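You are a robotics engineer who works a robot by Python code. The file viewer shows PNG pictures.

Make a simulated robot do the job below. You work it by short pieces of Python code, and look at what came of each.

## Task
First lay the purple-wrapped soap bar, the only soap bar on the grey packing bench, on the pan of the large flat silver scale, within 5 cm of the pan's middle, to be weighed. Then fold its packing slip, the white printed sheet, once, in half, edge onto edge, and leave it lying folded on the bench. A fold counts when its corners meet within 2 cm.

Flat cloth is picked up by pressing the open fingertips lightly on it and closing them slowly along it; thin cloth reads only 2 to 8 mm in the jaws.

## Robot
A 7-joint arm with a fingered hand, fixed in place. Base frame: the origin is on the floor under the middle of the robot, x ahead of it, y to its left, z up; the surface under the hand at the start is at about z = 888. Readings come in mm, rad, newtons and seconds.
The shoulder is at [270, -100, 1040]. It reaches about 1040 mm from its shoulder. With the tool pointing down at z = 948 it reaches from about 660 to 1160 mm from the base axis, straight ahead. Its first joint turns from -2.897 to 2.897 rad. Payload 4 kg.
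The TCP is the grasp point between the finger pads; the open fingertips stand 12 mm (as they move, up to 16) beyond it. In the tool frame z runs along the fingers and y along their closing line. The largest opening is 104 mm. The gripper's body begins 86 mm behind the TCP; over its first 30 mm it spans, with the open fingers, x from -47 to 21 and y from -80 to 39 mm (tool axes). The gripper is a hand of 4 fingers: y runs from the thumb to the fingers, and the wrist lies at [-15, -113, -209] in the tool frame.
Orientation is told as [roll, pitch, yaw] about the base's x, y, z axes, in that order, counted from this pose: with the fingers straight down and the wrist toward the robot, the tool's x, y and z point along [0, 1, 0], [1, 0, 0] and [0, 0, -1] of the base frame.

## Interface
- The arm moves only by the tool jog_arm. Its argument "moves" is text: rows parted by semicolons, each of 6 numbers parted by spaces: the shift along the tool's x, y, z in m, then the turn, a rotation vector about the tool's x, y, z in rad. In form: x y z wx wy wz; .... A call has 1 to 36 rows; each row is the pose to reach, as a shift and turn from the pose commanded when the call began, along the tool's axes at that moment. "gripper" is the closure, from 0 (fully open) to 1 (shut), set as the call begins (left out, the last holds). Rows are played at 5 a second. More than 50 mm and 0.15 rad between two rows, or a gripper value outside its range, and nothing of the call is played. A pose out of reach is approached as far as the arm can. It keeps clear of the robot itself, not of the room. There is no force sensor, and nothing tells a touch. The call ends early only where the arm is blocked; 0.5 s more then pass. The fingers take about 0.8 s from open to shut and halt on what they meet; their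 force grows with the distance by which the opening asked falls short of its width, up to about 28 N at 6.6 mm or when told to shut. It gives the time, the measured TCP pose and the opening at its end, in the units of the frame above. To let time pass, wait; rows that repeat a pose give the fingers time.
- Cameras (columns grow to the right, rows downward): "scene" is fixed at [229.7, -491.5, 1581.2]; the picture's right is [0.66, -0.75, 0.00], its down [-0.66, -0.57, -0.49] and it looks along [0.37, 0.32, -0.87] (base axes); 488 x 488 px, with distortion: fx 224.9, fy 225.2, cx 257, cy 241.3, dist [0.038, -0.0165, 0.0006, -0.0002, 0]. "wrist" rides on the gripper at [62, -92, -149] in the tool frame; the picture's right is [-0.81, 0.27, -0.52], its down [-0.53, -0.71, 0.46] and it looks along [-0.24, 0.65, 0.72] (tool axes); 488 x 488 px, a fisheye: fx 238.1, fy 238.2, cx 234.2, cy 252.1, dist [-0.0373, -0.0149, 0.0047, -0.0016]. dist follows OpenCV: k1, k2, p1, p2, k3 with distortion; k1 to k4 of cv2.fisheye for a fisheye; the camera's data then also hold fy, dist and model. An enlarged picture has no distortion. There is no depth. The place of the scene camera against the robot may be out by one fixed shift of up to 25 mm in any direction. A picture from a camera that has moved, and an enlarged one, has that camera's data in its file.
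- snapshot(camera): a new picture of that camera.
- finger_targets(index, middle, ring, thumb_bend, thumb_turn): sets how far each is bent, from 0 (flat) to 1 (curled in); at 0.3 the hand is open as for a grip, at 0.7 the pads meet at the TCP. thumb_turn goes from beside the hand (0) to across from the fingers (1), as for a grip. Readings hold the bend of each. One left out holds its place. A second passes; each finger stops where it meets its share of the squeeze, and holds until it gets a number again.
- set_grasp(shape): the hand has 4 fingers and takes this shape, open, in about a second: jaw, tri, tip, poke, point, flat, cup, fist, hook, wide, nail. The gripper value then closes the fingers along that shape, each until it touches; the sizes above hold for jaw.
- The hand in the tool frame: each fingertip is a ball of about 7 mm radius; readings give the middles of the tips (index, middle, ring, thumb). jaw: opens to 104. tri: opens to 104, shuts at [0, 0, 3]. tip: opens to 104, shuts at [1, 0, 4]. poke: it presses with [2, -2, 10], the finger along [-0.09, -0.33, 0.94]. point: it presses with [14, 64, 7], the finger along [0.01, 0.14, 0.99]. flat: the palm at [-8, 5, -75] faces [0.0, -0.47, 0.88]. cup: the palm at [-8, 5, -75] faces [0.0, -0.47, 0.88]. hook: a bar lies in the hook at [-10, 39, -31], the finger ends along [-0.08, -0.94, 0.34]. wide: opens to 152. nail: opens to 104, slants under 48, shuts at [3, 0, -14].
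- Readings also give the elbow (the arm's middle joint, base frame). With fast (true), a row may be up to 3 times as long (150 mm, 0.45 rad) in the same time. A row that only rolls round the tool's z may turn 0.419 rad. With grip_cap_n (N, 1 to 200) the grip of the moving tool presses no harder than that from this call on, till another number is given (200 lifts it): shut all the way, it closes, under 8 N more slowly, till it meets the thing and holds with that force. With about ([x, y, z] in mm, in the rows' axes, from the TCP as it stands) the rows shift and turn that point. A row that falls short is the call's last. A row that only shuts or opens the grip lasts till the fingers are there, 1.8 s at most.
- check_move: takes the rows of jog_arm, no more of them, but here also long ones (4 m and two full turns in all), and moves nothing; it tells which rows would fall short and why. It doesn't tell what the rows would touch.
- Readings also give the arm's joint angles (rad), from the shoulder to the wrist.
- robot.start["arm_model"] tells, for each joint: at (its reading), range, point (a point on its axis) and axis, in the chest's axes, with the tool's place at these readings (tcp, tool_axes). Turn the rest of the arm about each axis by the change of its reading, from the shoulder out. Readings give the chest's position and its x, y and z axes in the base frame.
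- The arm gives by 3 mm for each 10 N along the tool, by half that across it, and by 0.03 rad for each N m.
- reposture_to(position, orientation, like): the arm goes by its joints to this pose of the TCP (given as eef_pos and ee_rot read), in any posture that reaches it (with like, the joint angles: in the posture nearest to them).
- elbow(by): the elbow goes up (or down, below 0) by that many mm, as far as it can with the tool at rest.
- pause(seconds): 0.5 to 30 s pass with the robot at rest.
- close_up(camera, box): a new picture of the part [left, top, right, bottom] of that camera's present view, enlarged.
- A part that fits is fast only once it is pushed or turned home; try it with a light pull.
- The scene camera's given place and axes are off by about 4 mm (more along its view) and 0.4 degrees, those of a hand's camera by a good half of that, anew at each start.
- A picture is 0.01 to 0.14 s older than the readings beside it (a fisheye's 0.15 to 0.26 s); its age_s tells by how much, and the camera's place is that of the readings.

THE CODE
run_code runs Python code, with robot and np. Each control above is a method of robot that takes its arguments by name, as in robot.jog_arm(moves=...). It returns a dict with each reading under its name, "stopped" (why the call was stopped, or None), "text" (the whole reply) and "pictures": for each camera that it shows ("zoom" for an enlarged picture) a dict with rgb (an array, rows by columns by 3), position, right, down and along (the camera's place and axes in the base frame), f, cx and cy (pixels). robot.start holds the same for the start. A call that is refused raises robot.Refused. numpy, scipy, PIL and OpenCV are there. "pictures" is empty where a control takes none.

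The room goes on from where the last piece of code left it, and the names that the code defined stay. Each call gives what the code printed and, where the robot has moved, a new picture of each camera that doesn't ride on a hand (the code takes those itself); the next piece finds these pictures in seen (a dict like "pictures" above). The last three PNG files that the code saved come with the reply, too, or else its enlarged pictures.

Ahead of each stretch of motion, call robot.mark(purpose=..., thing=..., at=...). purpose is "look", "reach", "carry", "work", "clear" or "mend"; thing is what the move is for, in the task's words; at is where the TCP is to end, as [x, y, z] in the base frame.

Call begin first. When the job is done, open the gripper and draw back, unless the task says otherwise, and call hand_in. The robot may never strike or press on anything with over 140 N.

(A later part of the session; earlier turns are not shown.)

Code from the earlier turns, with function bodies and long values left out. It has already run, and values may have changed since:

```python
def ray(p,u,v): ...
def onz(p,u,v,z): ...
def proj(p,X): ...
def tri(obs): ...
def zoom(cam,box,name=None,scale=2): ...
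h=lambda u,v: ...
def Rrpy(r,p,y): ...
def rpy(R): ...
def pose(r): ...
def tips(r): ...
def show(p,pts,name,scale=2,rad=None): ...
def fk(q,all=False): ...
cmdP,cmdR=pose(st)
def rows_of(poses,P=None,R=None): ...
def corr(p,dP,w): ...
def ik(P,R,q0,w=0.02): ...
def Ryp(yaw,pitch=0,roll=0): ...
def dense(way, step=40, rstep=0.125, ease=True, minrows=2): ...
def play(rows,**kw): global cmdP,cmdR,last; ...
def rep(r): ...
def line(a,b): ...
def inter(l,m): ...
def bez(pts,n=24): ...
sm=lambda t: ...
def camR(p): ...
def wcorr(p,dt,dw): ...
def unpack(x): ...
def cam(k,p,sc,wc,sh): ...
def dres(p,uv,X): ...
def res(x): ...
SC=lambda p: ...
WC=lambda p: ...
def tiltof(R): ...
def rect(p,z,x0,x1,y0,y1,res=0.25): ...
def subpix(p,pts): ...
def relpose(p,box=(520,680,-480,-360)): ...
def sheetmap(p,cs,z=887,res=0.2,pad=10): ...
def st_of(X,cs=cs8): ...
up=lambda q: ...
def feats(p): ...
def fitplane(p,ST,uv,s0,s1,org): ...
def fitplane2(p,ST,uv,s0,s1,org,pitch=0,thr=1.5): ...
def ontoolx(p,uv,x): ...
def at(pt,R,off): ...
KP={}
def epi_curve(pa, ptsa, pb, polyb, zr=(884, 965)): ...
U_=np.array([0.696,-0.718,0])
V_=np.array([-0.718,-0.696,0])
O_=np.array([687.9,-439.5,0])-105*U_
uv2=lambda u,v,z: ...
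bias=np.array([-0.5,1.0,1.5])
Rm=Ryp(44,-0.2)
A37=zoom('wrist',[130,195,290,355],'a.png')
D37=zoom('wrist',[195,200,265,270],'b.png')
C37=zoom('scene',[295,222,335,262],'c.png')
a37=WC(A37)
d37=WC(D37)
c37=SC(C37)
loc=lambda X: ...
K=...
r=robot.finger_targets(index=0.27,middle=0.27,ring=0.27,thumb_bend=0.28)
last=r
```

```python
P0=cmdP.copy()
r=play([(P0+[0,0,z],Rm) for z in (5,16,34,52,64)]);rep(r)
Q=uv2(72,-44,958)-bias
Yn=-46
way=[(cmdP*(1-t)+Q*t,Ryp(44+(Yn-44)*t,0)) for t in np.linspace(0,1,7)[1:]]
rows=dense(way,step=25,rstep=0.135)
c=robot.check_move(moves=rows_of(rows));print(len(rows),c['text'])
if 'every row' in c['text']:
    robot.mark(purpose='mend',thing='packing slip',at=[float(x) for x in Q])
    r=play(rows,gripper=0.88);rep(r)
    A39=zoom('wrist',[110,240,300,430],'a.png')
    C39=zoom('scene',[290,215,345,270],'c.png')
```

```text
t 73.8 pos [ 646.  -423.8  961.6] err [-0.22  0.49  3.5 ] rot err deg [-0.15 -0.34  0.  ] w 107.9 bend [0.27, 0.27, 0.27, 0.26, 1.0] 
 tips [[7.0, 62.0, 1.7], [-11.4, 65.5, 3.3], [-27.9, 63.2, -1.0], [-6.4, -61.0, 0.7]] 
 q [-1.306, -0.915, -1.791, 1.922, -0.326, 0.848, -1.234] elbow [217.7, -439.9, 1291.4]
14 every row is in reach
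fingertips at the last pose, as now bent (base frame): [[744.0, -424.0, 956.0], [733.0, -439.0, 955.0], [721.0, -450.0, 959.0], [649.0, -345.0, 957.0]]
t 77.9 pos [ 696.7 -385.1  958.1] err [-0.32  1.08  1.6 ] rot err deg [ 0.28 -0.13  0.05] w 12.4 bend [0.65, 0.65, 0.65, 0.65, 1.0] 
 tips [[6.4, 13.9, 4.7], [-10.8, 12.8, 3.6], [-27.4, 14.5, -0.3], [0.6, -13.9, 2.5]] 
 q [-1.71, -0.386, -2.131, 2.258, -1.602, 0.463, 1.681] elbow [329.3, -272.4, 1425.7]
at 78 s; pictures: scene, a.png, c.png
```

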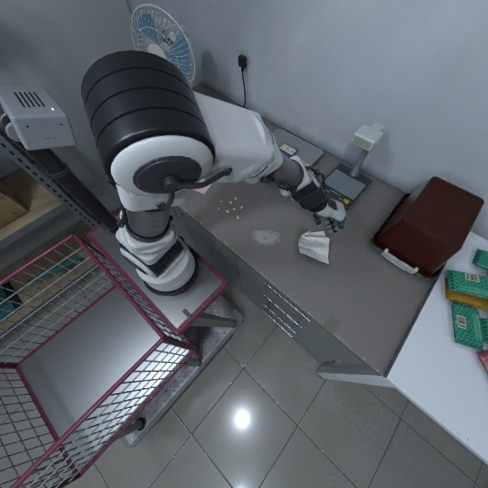

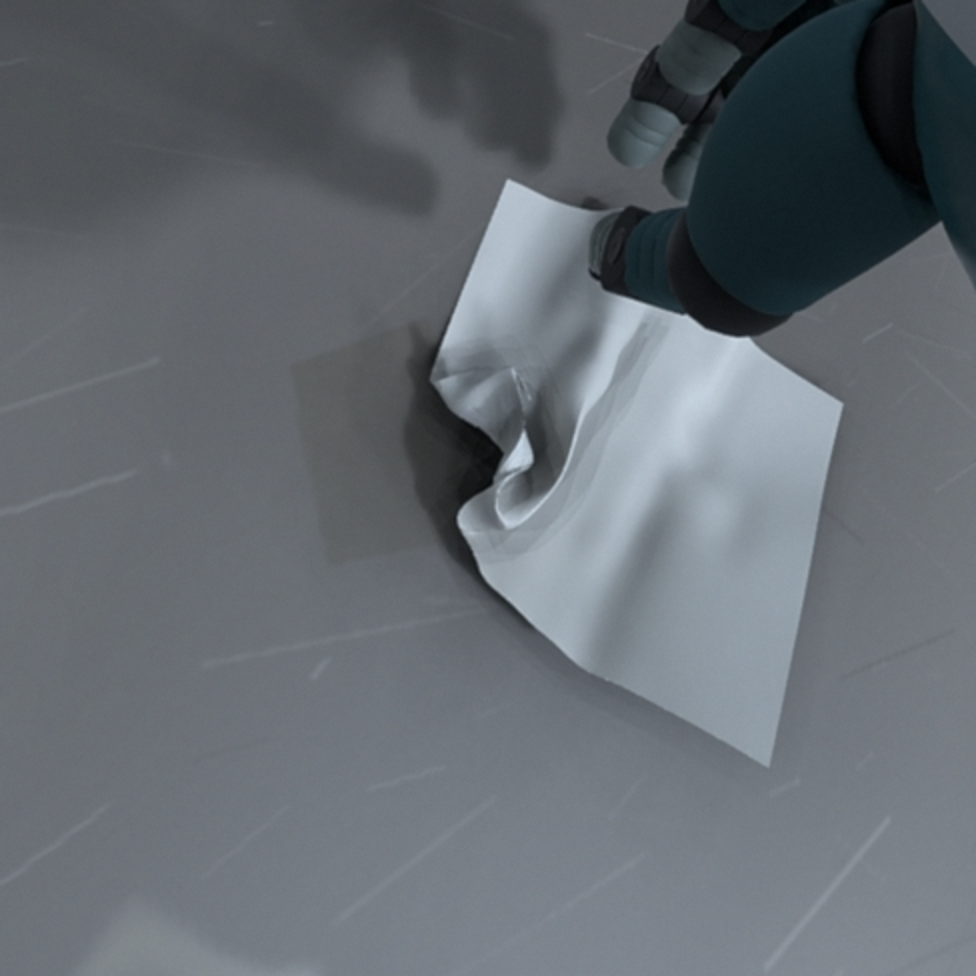

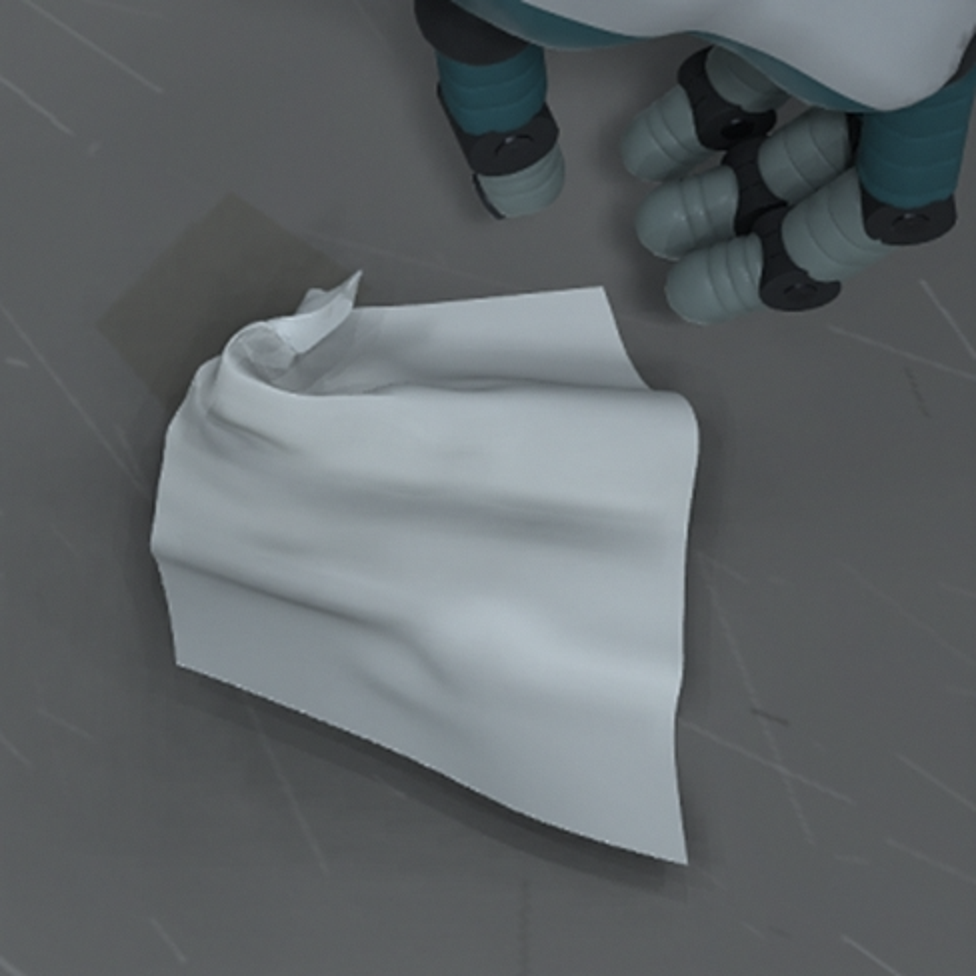

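```python
D39=zoom('wrist',[175,275,255,355],'a.png')
a39=WC(A39);c39=SC(C39)
K=dict(BL=[(a39,514,368),(c39,361,269)],BR=[(a39,508,179),(c39,603,287)],TR=[(a39,843,403),(c39,688,864)],TL=[(a39,769,768),(c39,177,663)],
bend=[(a39,430,379),(c39,311,290)],lk=[(a39,580,668),(c39,151,545)],crL=[(a39,480,575),(c39,168,428)],p=[(a39,456,518),(c39,200,370)],roll=[(a39,505,525),(c39,228,345)],earbase=[(a39,532,465),(c39,298,353)])
for n,o in K.items():
    X,e_=tri([(p,*h(u,v)) for p,u,v in o]);KP[n]=X;print(n,X,loc(X),np.round(e_,1))
print('ridge\n',np.array([np.r_[loc(x[:3]),x[3]] for x in epi_curve(a39,[(530,515),(560,478),(578,425),(600,370),(622,310)],c39,[(228,345),(245,372),(290,394),(380,393),(470,390),(560,390),(680,392)])]))
print('top edge\n',np.array([np.r_[loc(x[:3]),x[3]] for x in epi_curve(a39,[(508,179),(487,229),(465,280),(445,335),(432,372)],c39,[(603,287),(480,297),(357,308),(330,310)])]))
```

```text
BL [ 672.68 -357.3   921.01] [ 35.38 -46.28 921.01] [0.1 0.1]
BR [ 723.44 -389.39  887.81] [ 93.75 -60.39 887.81] [0. 0.]
TR [ 621.16 -470.62  896.02] [ 80.88  69.58 896.02] [1.4 1.4]
TL [ 577.34 -380.79  925.79] [-14.11  38.52 925.79] [1.3 1.3]
bend [ 678.57 -347.13  895.47] [ 32.18 -57.59 895.47] [0.4 0.4]
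lk [ 607.32 -358.21  901.27] [ -9.46   1.28 901.27] [1.1 1.1]
crL [ 633.89 -344.58  895.64] [ -0.75 -27.29 895.64] [0.5 0.5]
p [ 647.43 -342.23  898.1 ] [  6.99 -38.64 898.1 ] [0.2 0.2]
roll [ 644.04 -346.51  916.38] [  7.7  -33.23 916.38] [1. 1.]
earbase [ 652.13 -357.24  915.03] [ 21.03 -31.57 915.03] [1.1 1.1]
ridge
 [[ 10.39 -28.73 916.5    0.1 ]
 [ 20.27 -23.52 913.5    0.06]
 [ 32.53 -23.37 913.25   0.15]
 [ 46.43 -22.76 914.     0.21]
 [ 63.17 -22.21 914.     0.01]]
top edge
 [[ 93.75 -60.38 887.75   0.19]
 [ 76.56 -59.53 887.75   0.19]
 [ 60.55 -58.84 887.5    0.13]
 [ 44.86 -57.45 888.25   0.18]
 [ 35.07 -56.54 889.     6.16]]
at 78 s; pictures: a.png
```

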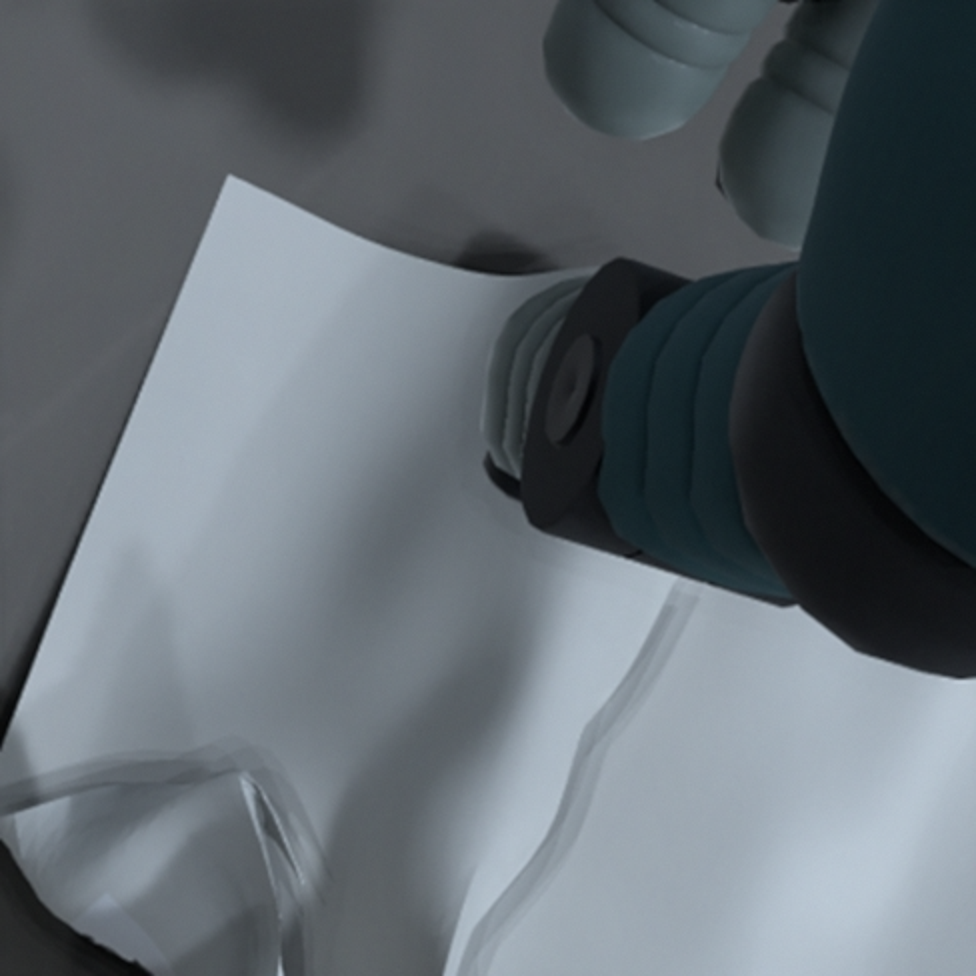

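```python
r=robot.finger_targets(index=0.65,middle=0.15,ring=0.15,thumb_bend=0.65);last=r;rep(r)
bias=np.array([-0.3,1.0,1.6])
Rn=Ryp(-46,1.6)
N=uv2(73,-46,0)-bias
robot.mark(purpose='mend',thing='packing slip',at=[float(N[0]),float(N[1]),899.0])
r=play([(N+U_*du+[0,0,z],Rn) for du,z in ((3,953),(6,942),(7,929),(6,917),(3,908),(1,902),(0,898.5),(0,896.3))]);rep(r);print([loc(x) for x in tips(r)])
A40=zoom('wrist',[130,225,310,405],'a.png')
C40=zoom('scene',[290,215,345,270],'c.png')
```

```text
t 79.2 pos [ 696.5 -385.4  958.1] err [-0.52  0.78  1.6 ] rot err deg [ 0.24 -0.    0.05] w 14.0 bend [0.65, 0.33, 0.34, 0.64, 1.0] 
 tips [[6.4, 13.9, 4.7], [-11.3, 53.4, 8.4], [-28.2, 53.3, 0.8], [-0.3, -15.3, 3.4]] 
 q [-1.709, -0.386, -2.131, 2.257, -1.602, 0.463, 1.677] elbow [329.3, -272.4, 1425.7]
t 81.3 pos [ 699.8 -385.5  899.1] err [0.84 0.01 4.4 ] rot err deg [-0.17 -0.64  0.1 ] w 13.8 bend [0.66, 0.15, 0.15, 0.65, 1.0] 
 tips [[6.4, 13.2, 3.9], [-11.3, 84.4, -2.9], [-29.4, 79.9, -9.0], [-0.3, -15.3, 3.4]] 
 q [-1.778, -0.553, -2.18, 2.279, -1.871, 0.567, 1.901] elbow [352.0, -331.1, 1390.1]
[array([ 87.63, -52.55, 895.  ]), array([158.94, -34.81, 900.41]), array([154.55, -16.67, 906.48]), array([ 59.15, -45.85, 895.97])]
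at 81 s; pictures: scene, a.png, c.png
```

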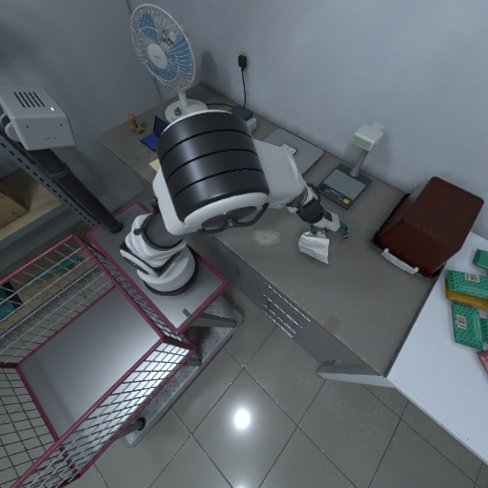

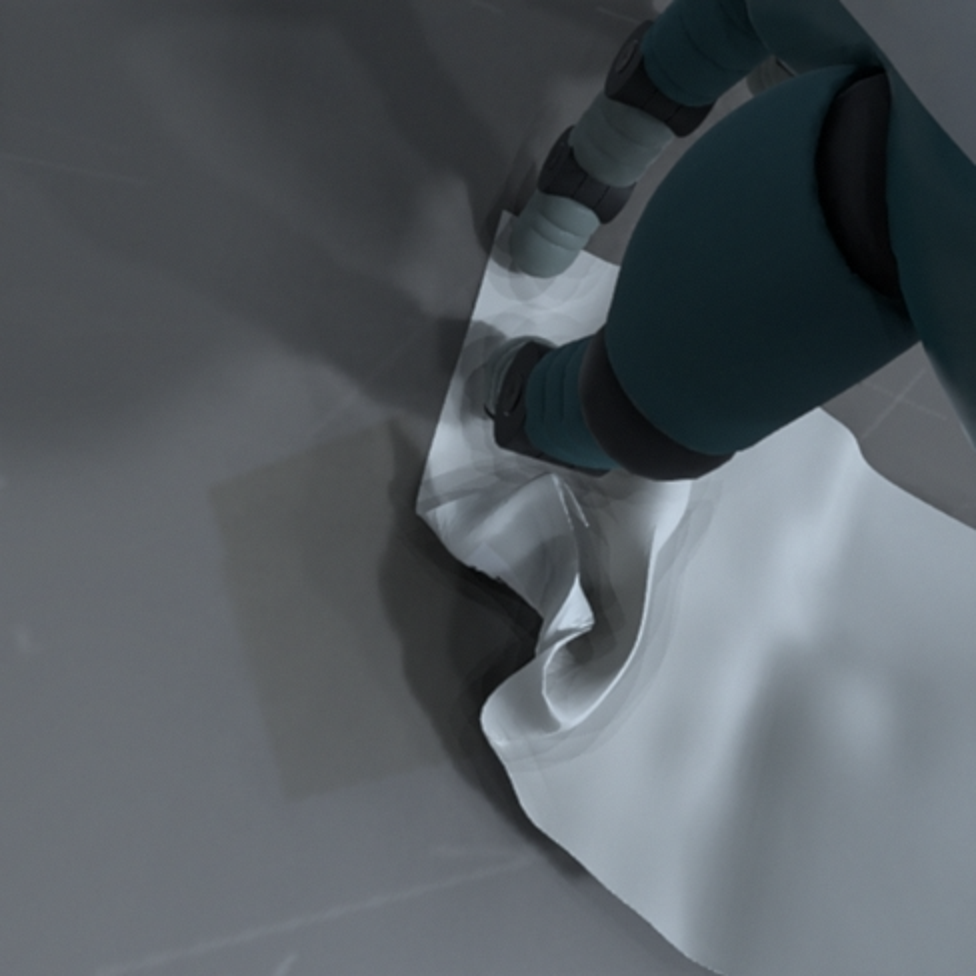

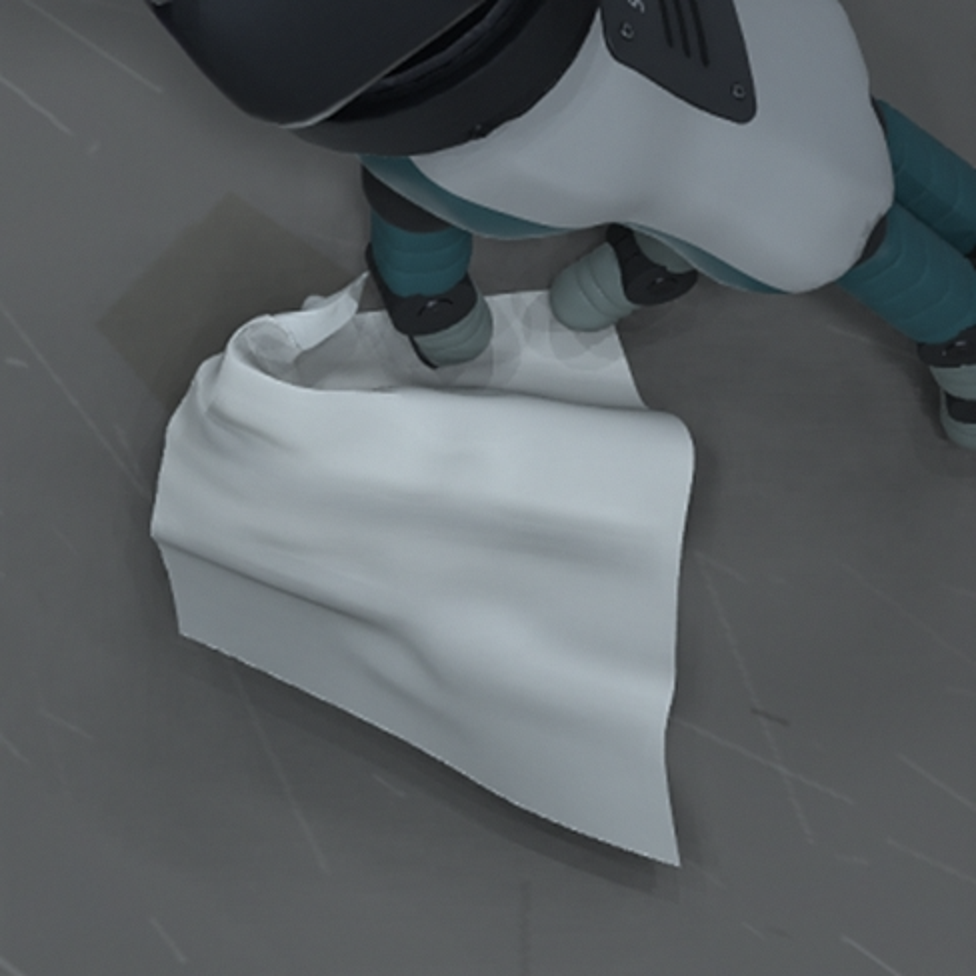

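```python
r=robot.finger_targets(thumb_bend=0.43);last=r;rep(r);print([loc(x) for x in tips(r)])
A41=zoom('wrist',[130,225,310,405],'a.png')
A41=zoom('wrist',[130,225,310,405],'a.png')
C41=zoom('scene',[290,215,345,270],'c.png')
```

```text
t 82.6 pos [ 698.7 -384.8  899.6] err [-0.26  0.71  4.9 ] rot err deg [-0.13 -0.52 -0.07] w 36.3 bend [0.67, 0.15, 0.15, 0.45, 1.0] 
 tips [[7.6, 13.6, 2.7], [-11.3, 84.4, -2.9], [-29.4, 79.9, -9.0], [-2.8, -37.1, 2.1]] 
 q [-1.777, -0.553, -2.18, 2.281, -1.874, 0.569, 1.904] elbow [354.3, -328.7, 1386.4]
[array([ 86.8 , -53.4 , 896.67]), array([157.64, -34.25, 900.76]), array([153.2 , -16.14, 906.85]), array([ 36.09, -43.15, 898.23])]
at 84 s; pictures: scene, a.png, c.png
```

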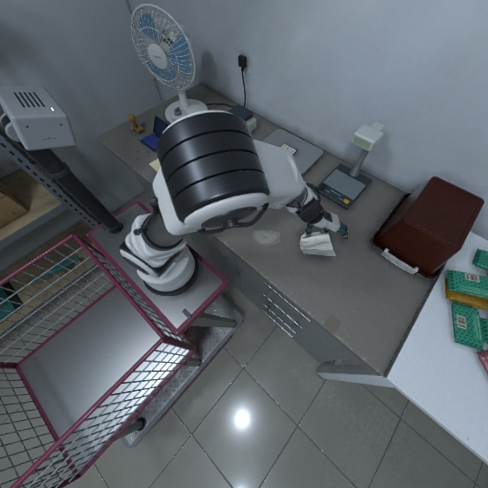

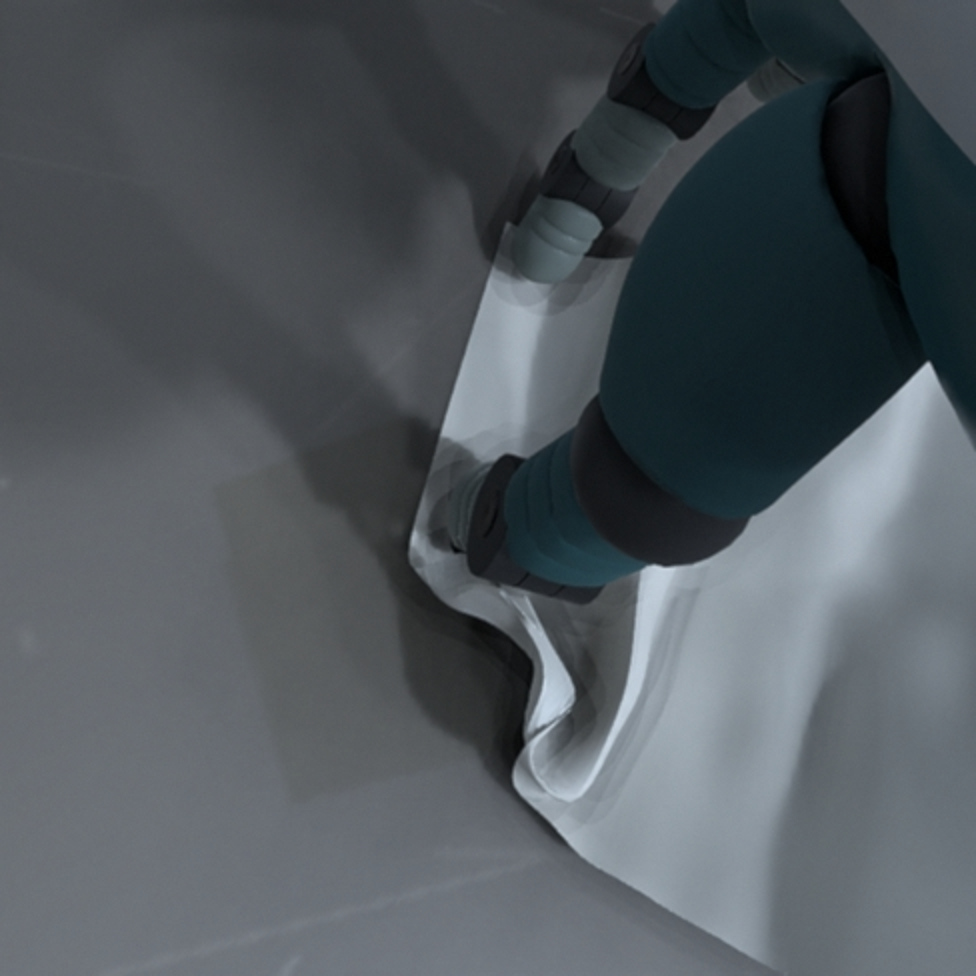

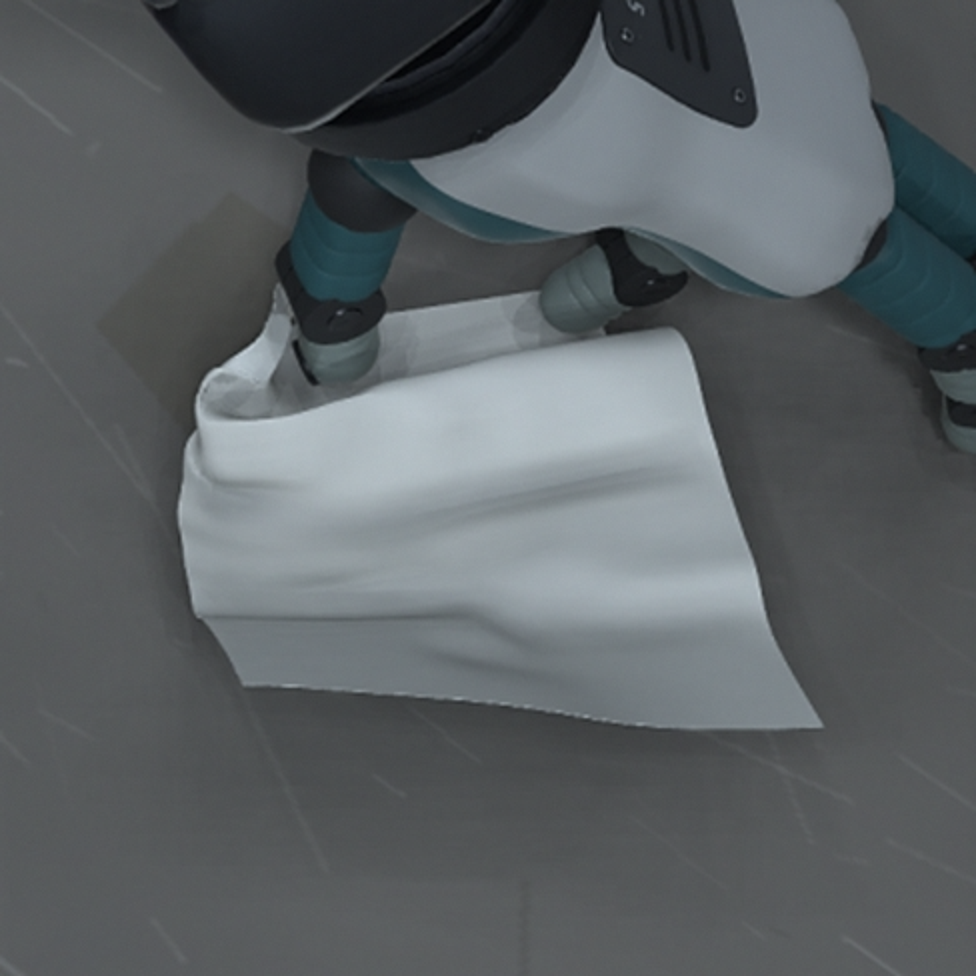

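```python
r=robot.finger_targets(thumb_bend=0.24);last=r;rep(r);print([loc(x) for x in tips(r)])
A42=zoom('wrist',[120,225,320,425],'a.png')
A42=zoom('wrist',[120,225,320,425],'a.png')
C42=zoom('scene',[290,215,345,270],'c.png')
```

```text
t 87.8 pos [ 701.2 -384.4  900.3] err [2.24 1.11 5.6 ] rot err deg [ 0.03 -0.52  0.1 ] w 52.7 bend [0.69, 0.15, 0.15, 0.35, 0.96] 
 tips [[5.2, 10.9, 3.3], [-11.3, 84.4, -2.9], [-29.4, 79.9, -9.0], [-5.2, -56.1, 1.8]] 
 q [-1.78, -0.555, -2.178, 2.279, -1.871, 0.565, 1.901] elbow [351.5, -330.6, 1384.9]
[array([ 85.51, -53.12, 896.8 ]), array([159.13, -36.58, 901.26]), array([154.76, -18.43, 907.33]), array([ 18.56, -42.71, 899.7 ])]
at 88 s; pictures: scene, a.png, c.png
```

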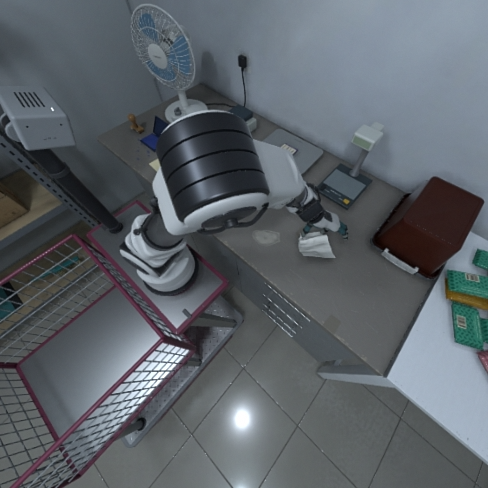

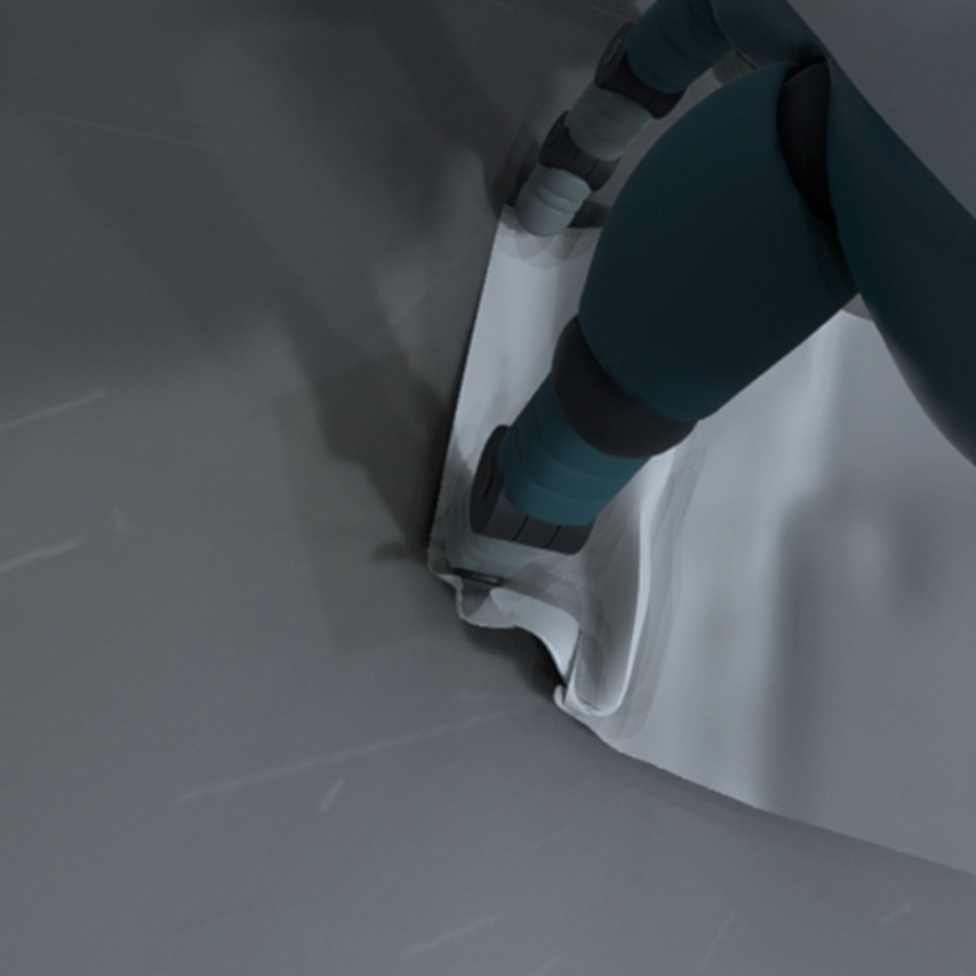

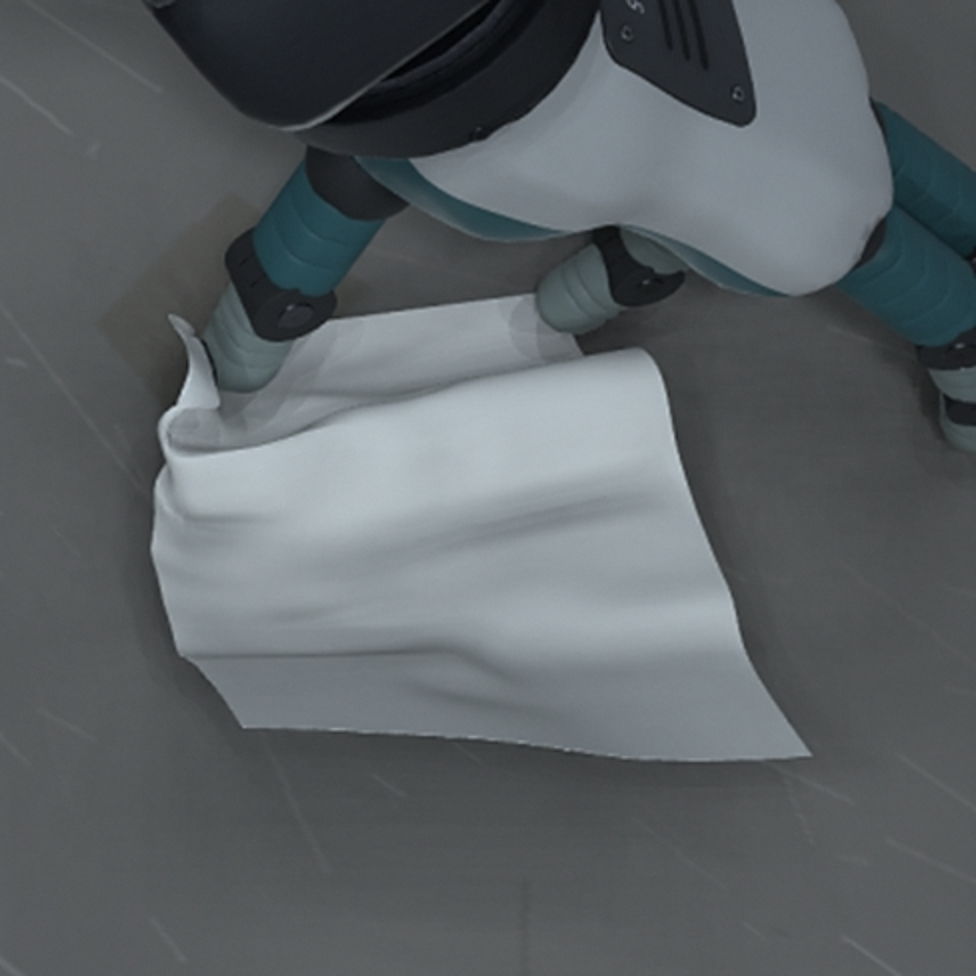

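```python
D43=zoom('wrist',[195,325,265,395],'a.png')
E43=zoom('scene',[294,226,318,250],'b.png')
A43=zoom('wrist',[120,225,320,425]);P,R=pose(last)
show(WC(A43),[P+R@np.array(x) for x in ([-5,-56,2],[-6,-63,0],[-7,-70,-4],[5,11,3])],'c.png',rad=7)
```

```text
at 88 s; pictures: a.png, b.png, c.png
```

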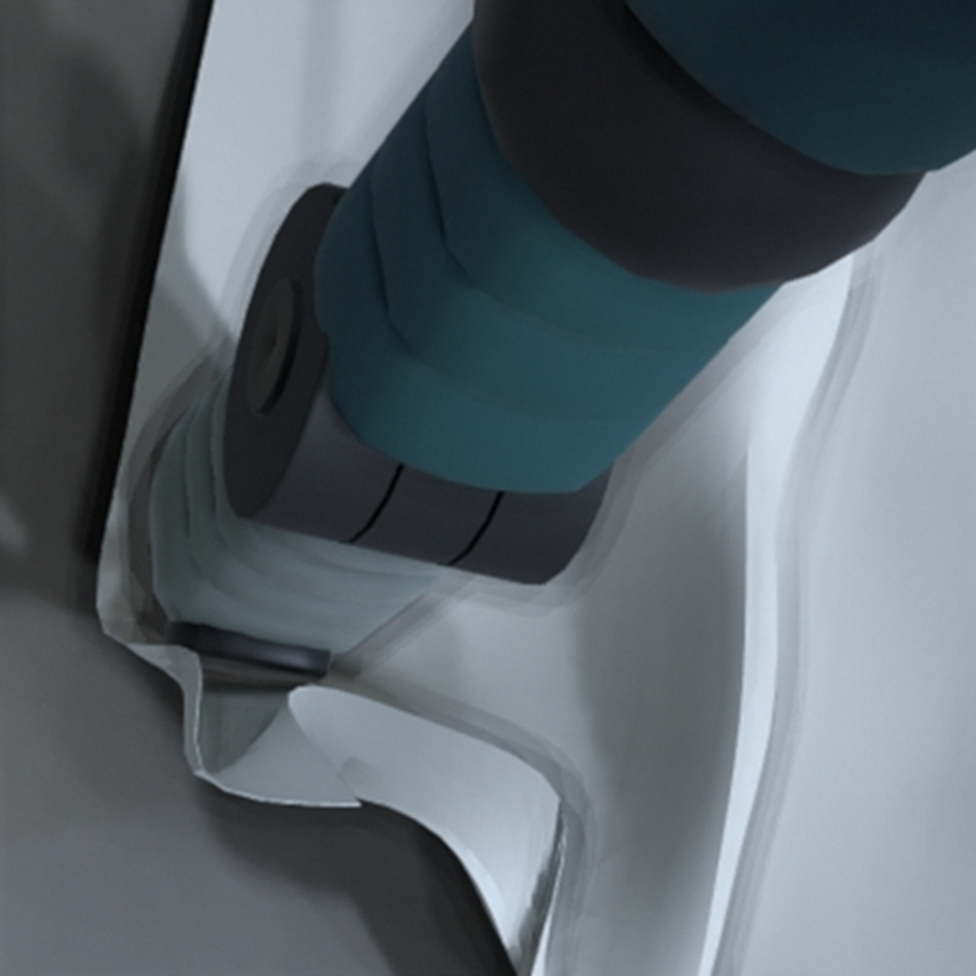

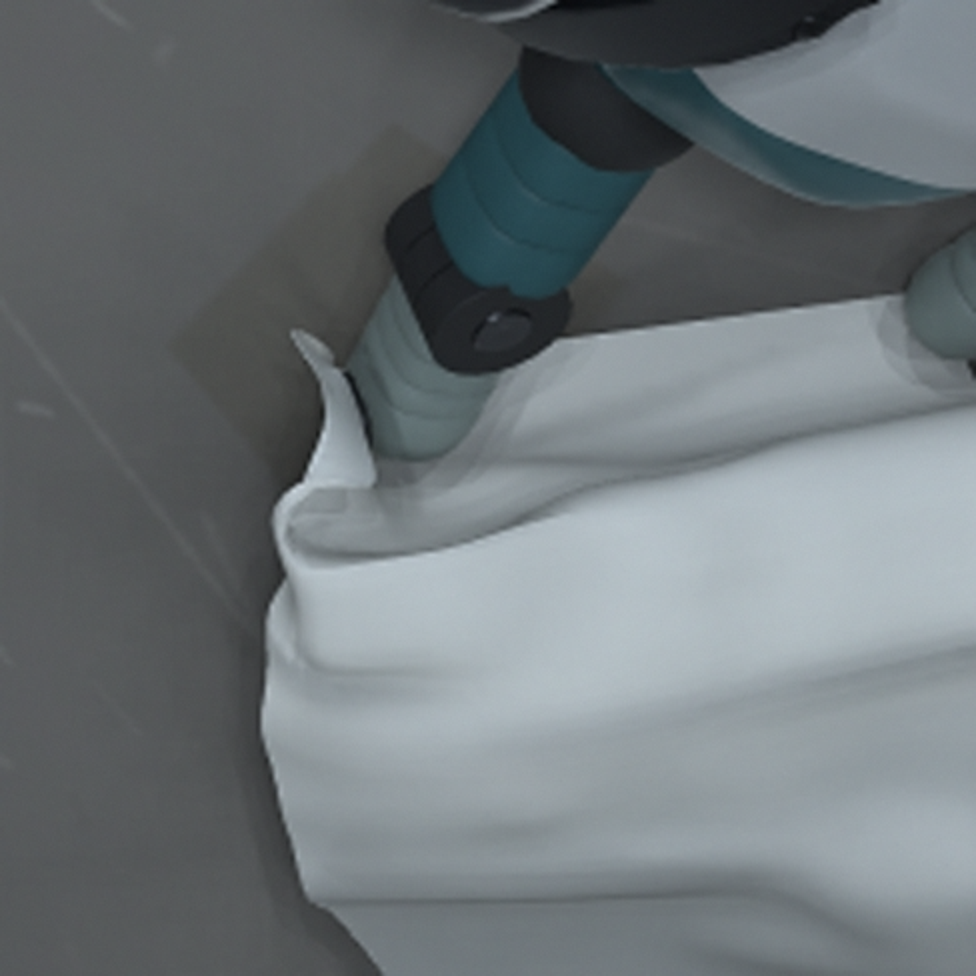

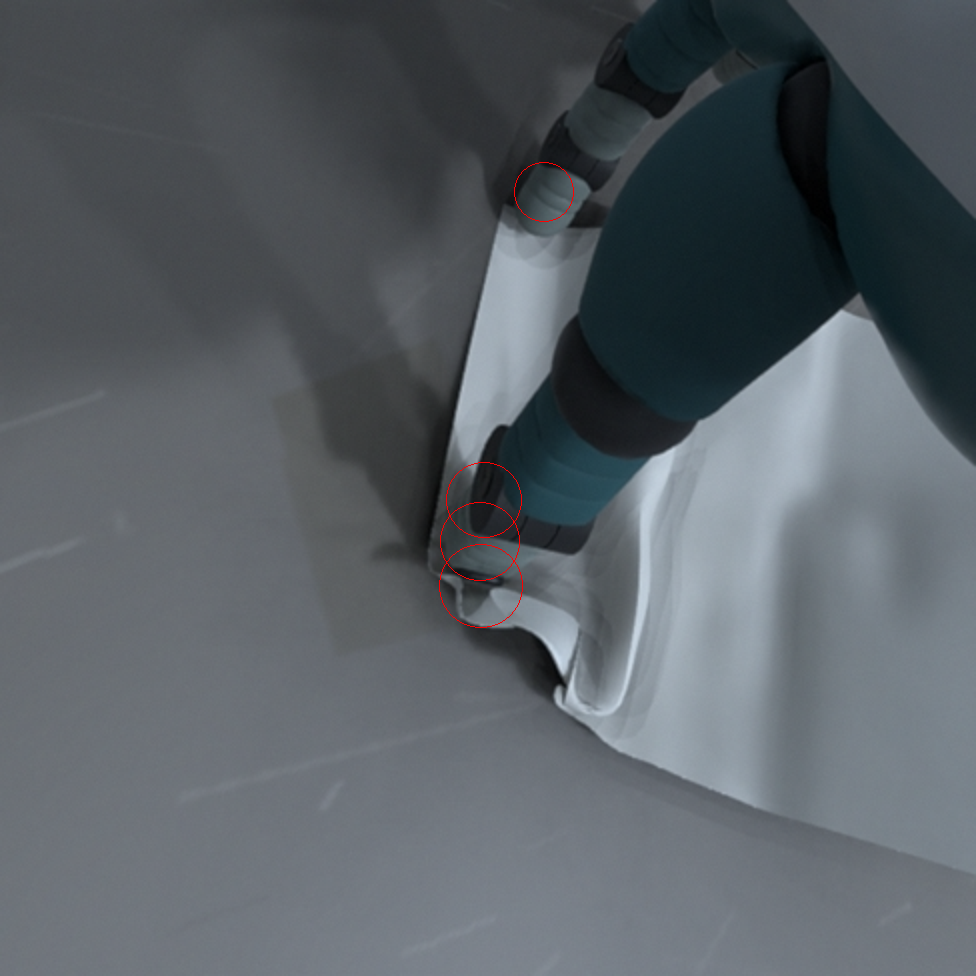

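```python
P0=cmdP.copy()
r=play([(P0+U_*du+[0,0,z],Rn) for du,z in ((1,6),(3,18),(4,31),(4,38))]);rep(r)
r=robot.finger_targets(index=0.52,middle=0.52,ring=0.15,thumb_bend=0.65);last=r;rep(r)
A44=zoom('wrist',[130,235,310,415],'a.png')
A44=zoom('wrist',[130,235,310,415],'a.png')
C44=zoom('scene',[290,215,345,270],'c.png')
```

```text
t 89.7 pos [ 702.9 -386.9  934.6] err [1.16 1.48 1.9 ] rot err deg [ 0.08 -0.32  0.1 ] w 63.3 bend [0.64, 0.15, 0.15, 0.02, 0.99] 
 tips [[5.7, 14.0, 5.1], [-11.3, 84.4, -2.9], [-29.4, 79.9, -9.0], [-6.1, -62.5, -1.3]] 
 q [-1.752, -0.463, -2.161, 2.246, -1.665, 0.503, 1.721] elbow [340.5, -299.6, 1410.8]
t 91.1 pos [ 702.7 -386.6  934.7] err [0.96 1.78 2.  ] rot err deg [ 0.08 -0.32  0.1 ] w 30.7 bend [0.52, 0.45, 0.15, 0.46, 1.0] 
 tips [[6.0, 30.4, 4.3], [-11.6, 37.9, 6.3], [-29.4, 79.9, -9.0], [1.3, -14.8, 2.2]] 
 q [-1.752, -0.461, -2.161, 2.246, -1.665, 0.501, 1.723] elbow [340.5, -299.6, 1410.8]
at 91 s; pictures: scene, a.png, c.png
```

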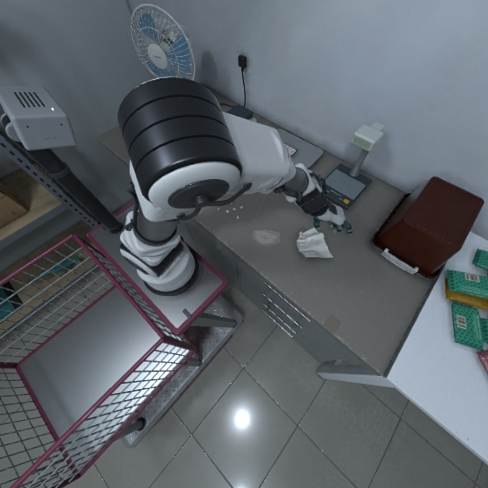

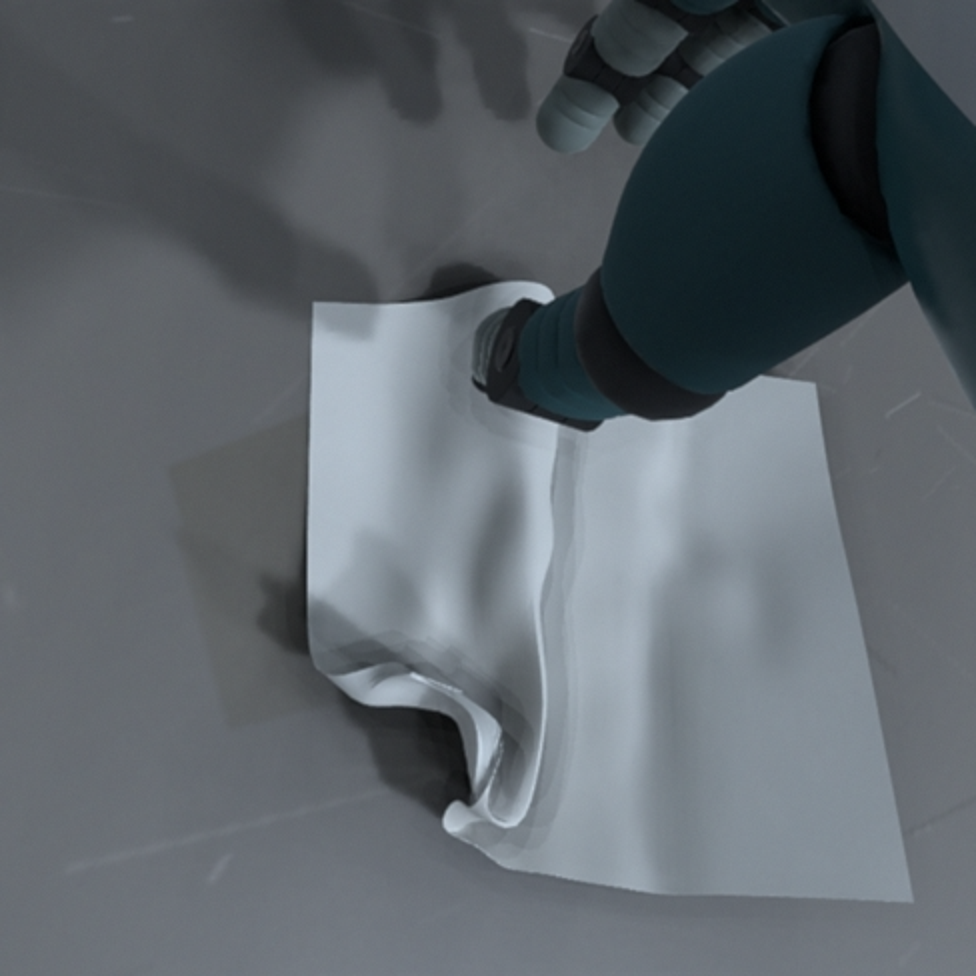

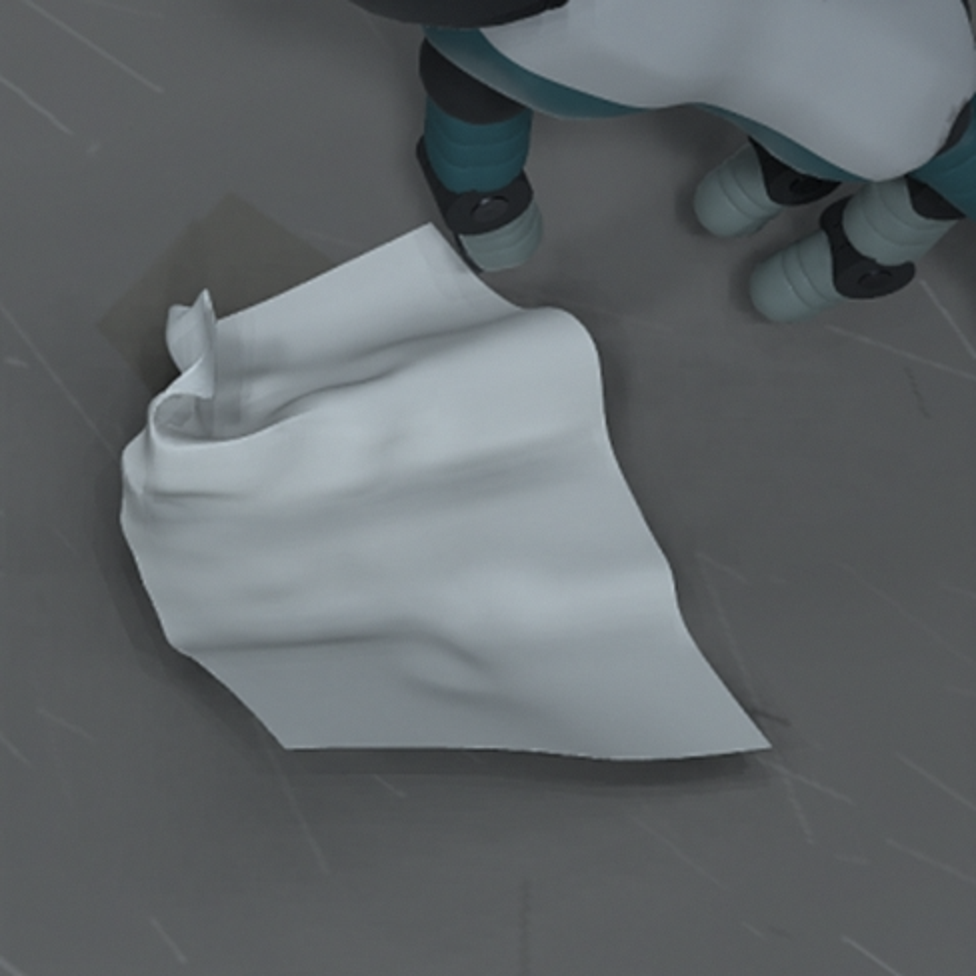

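```python
a44=WC(A44);c44=SC(C44)
K=dict(BL=[(a44,412,674),(c44,206,289)],BR=[(a44,313,302),(c44,431,223)],TR=[(a44,815,382),(c44,771,746)],TL=[(a44,913,903),(c44,286,749)],
bend=[(a44,316,668),(c44,166,335)],lk=[(a44,655,893),(c44,171,646)],crL=[(a44,505,868),(c44,121,520)],p=[(a44,445,822),(c44,124,452)],roll=[(a44,505,825),(c44,150,410)],earbase=[(a44,502,728),(c44,213,396)])
for n,o in K.items():
    X,e_=tri([(p,*h(u,v)) for p,u,v in o]);KP[n]=X;print(n,X,loc(X),np.round(e_,1))
print('ridge\n',np.array([np.r_[loc(x[:3]),x[3]] for x in epi_curve(a44,[(530,800),(545,740),(541,620),(551,560),(555,450),(545,290)],c44,[(150,410),(165,440),(210,441),(260,428),(300,402),(400,362),(490,322),(560,308)])]))
print('top edge\n',np.array([np.r_[loc(x[:3]),x[3]] for x in epi_curve(a44,[(313,302),(310,420),(307,540),(309,620)],c44,[(431,223),(330,268),(218,320),(170,342)])]))
D44=zoom('wrist',[190,330,250,390],'a.png')
E44=zoom('scene',[294,226,318,250],'b.png')
```

```text
BL [ 648.15 -338.92  923.67] [  5.11 -41.47 923.67] [0.7 0.7]
BR [ 713.19 -355.31  888.79] [ 62.15 -76.75 888.79] [0.7 0.7]
TR [ 652.5  -470.53  898.52] [102.64  47.02 898.52] [0.9 0.9]
TL [ 575.44 -407.62  930.13] [  3.83  58.56 930.13] [0.7 0.7]
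bend [ 651.31 -332.94  896.33] [  3.02 -47.9  896.33] [0.9 0.9]
lk [ 592.05 -375.51  903.81] [ -7.66  24.28 903.81] [0.5 0.5]
crL [ 609.35 -352.04  900.69] [-12.48  -4.48 900.69] [0.8 0.8]
p [ 621.13 -344.02  902.11] [-10.03 -18.51 902.11] [1. 1.]
roll [ 621.59 -346.39  920.29] [ -8.01 -17.2  920.29] [1.1 1.1]
earbase [ 632.95 -352.46  918.02] [  4.25 -21.12 918.02] [0.5 0.5]
ridge
 [[ -2.61 -12.14 917.25   0.08]
 [  5.65 -12.62 917.75   0.28]
 [ 21.57 -19.68 918.     0.14]
 [ 30.5  -22.25 920.25   0.18]
 [ 47.7  -28.55 921.5    0.21]
 [ 77.44 -39.64 917.25  10.36]]
top edge
 [[ 62.78 -76.78 889.     3.5 ]
 [ 41.17 -66.67 890.75   0.04]
 [ 21.85 -57.44 891.75   0.17]
 [ 10.28 -51.4  893.25   0.17]]
at 91 s; pictures: a.png, b.png
```

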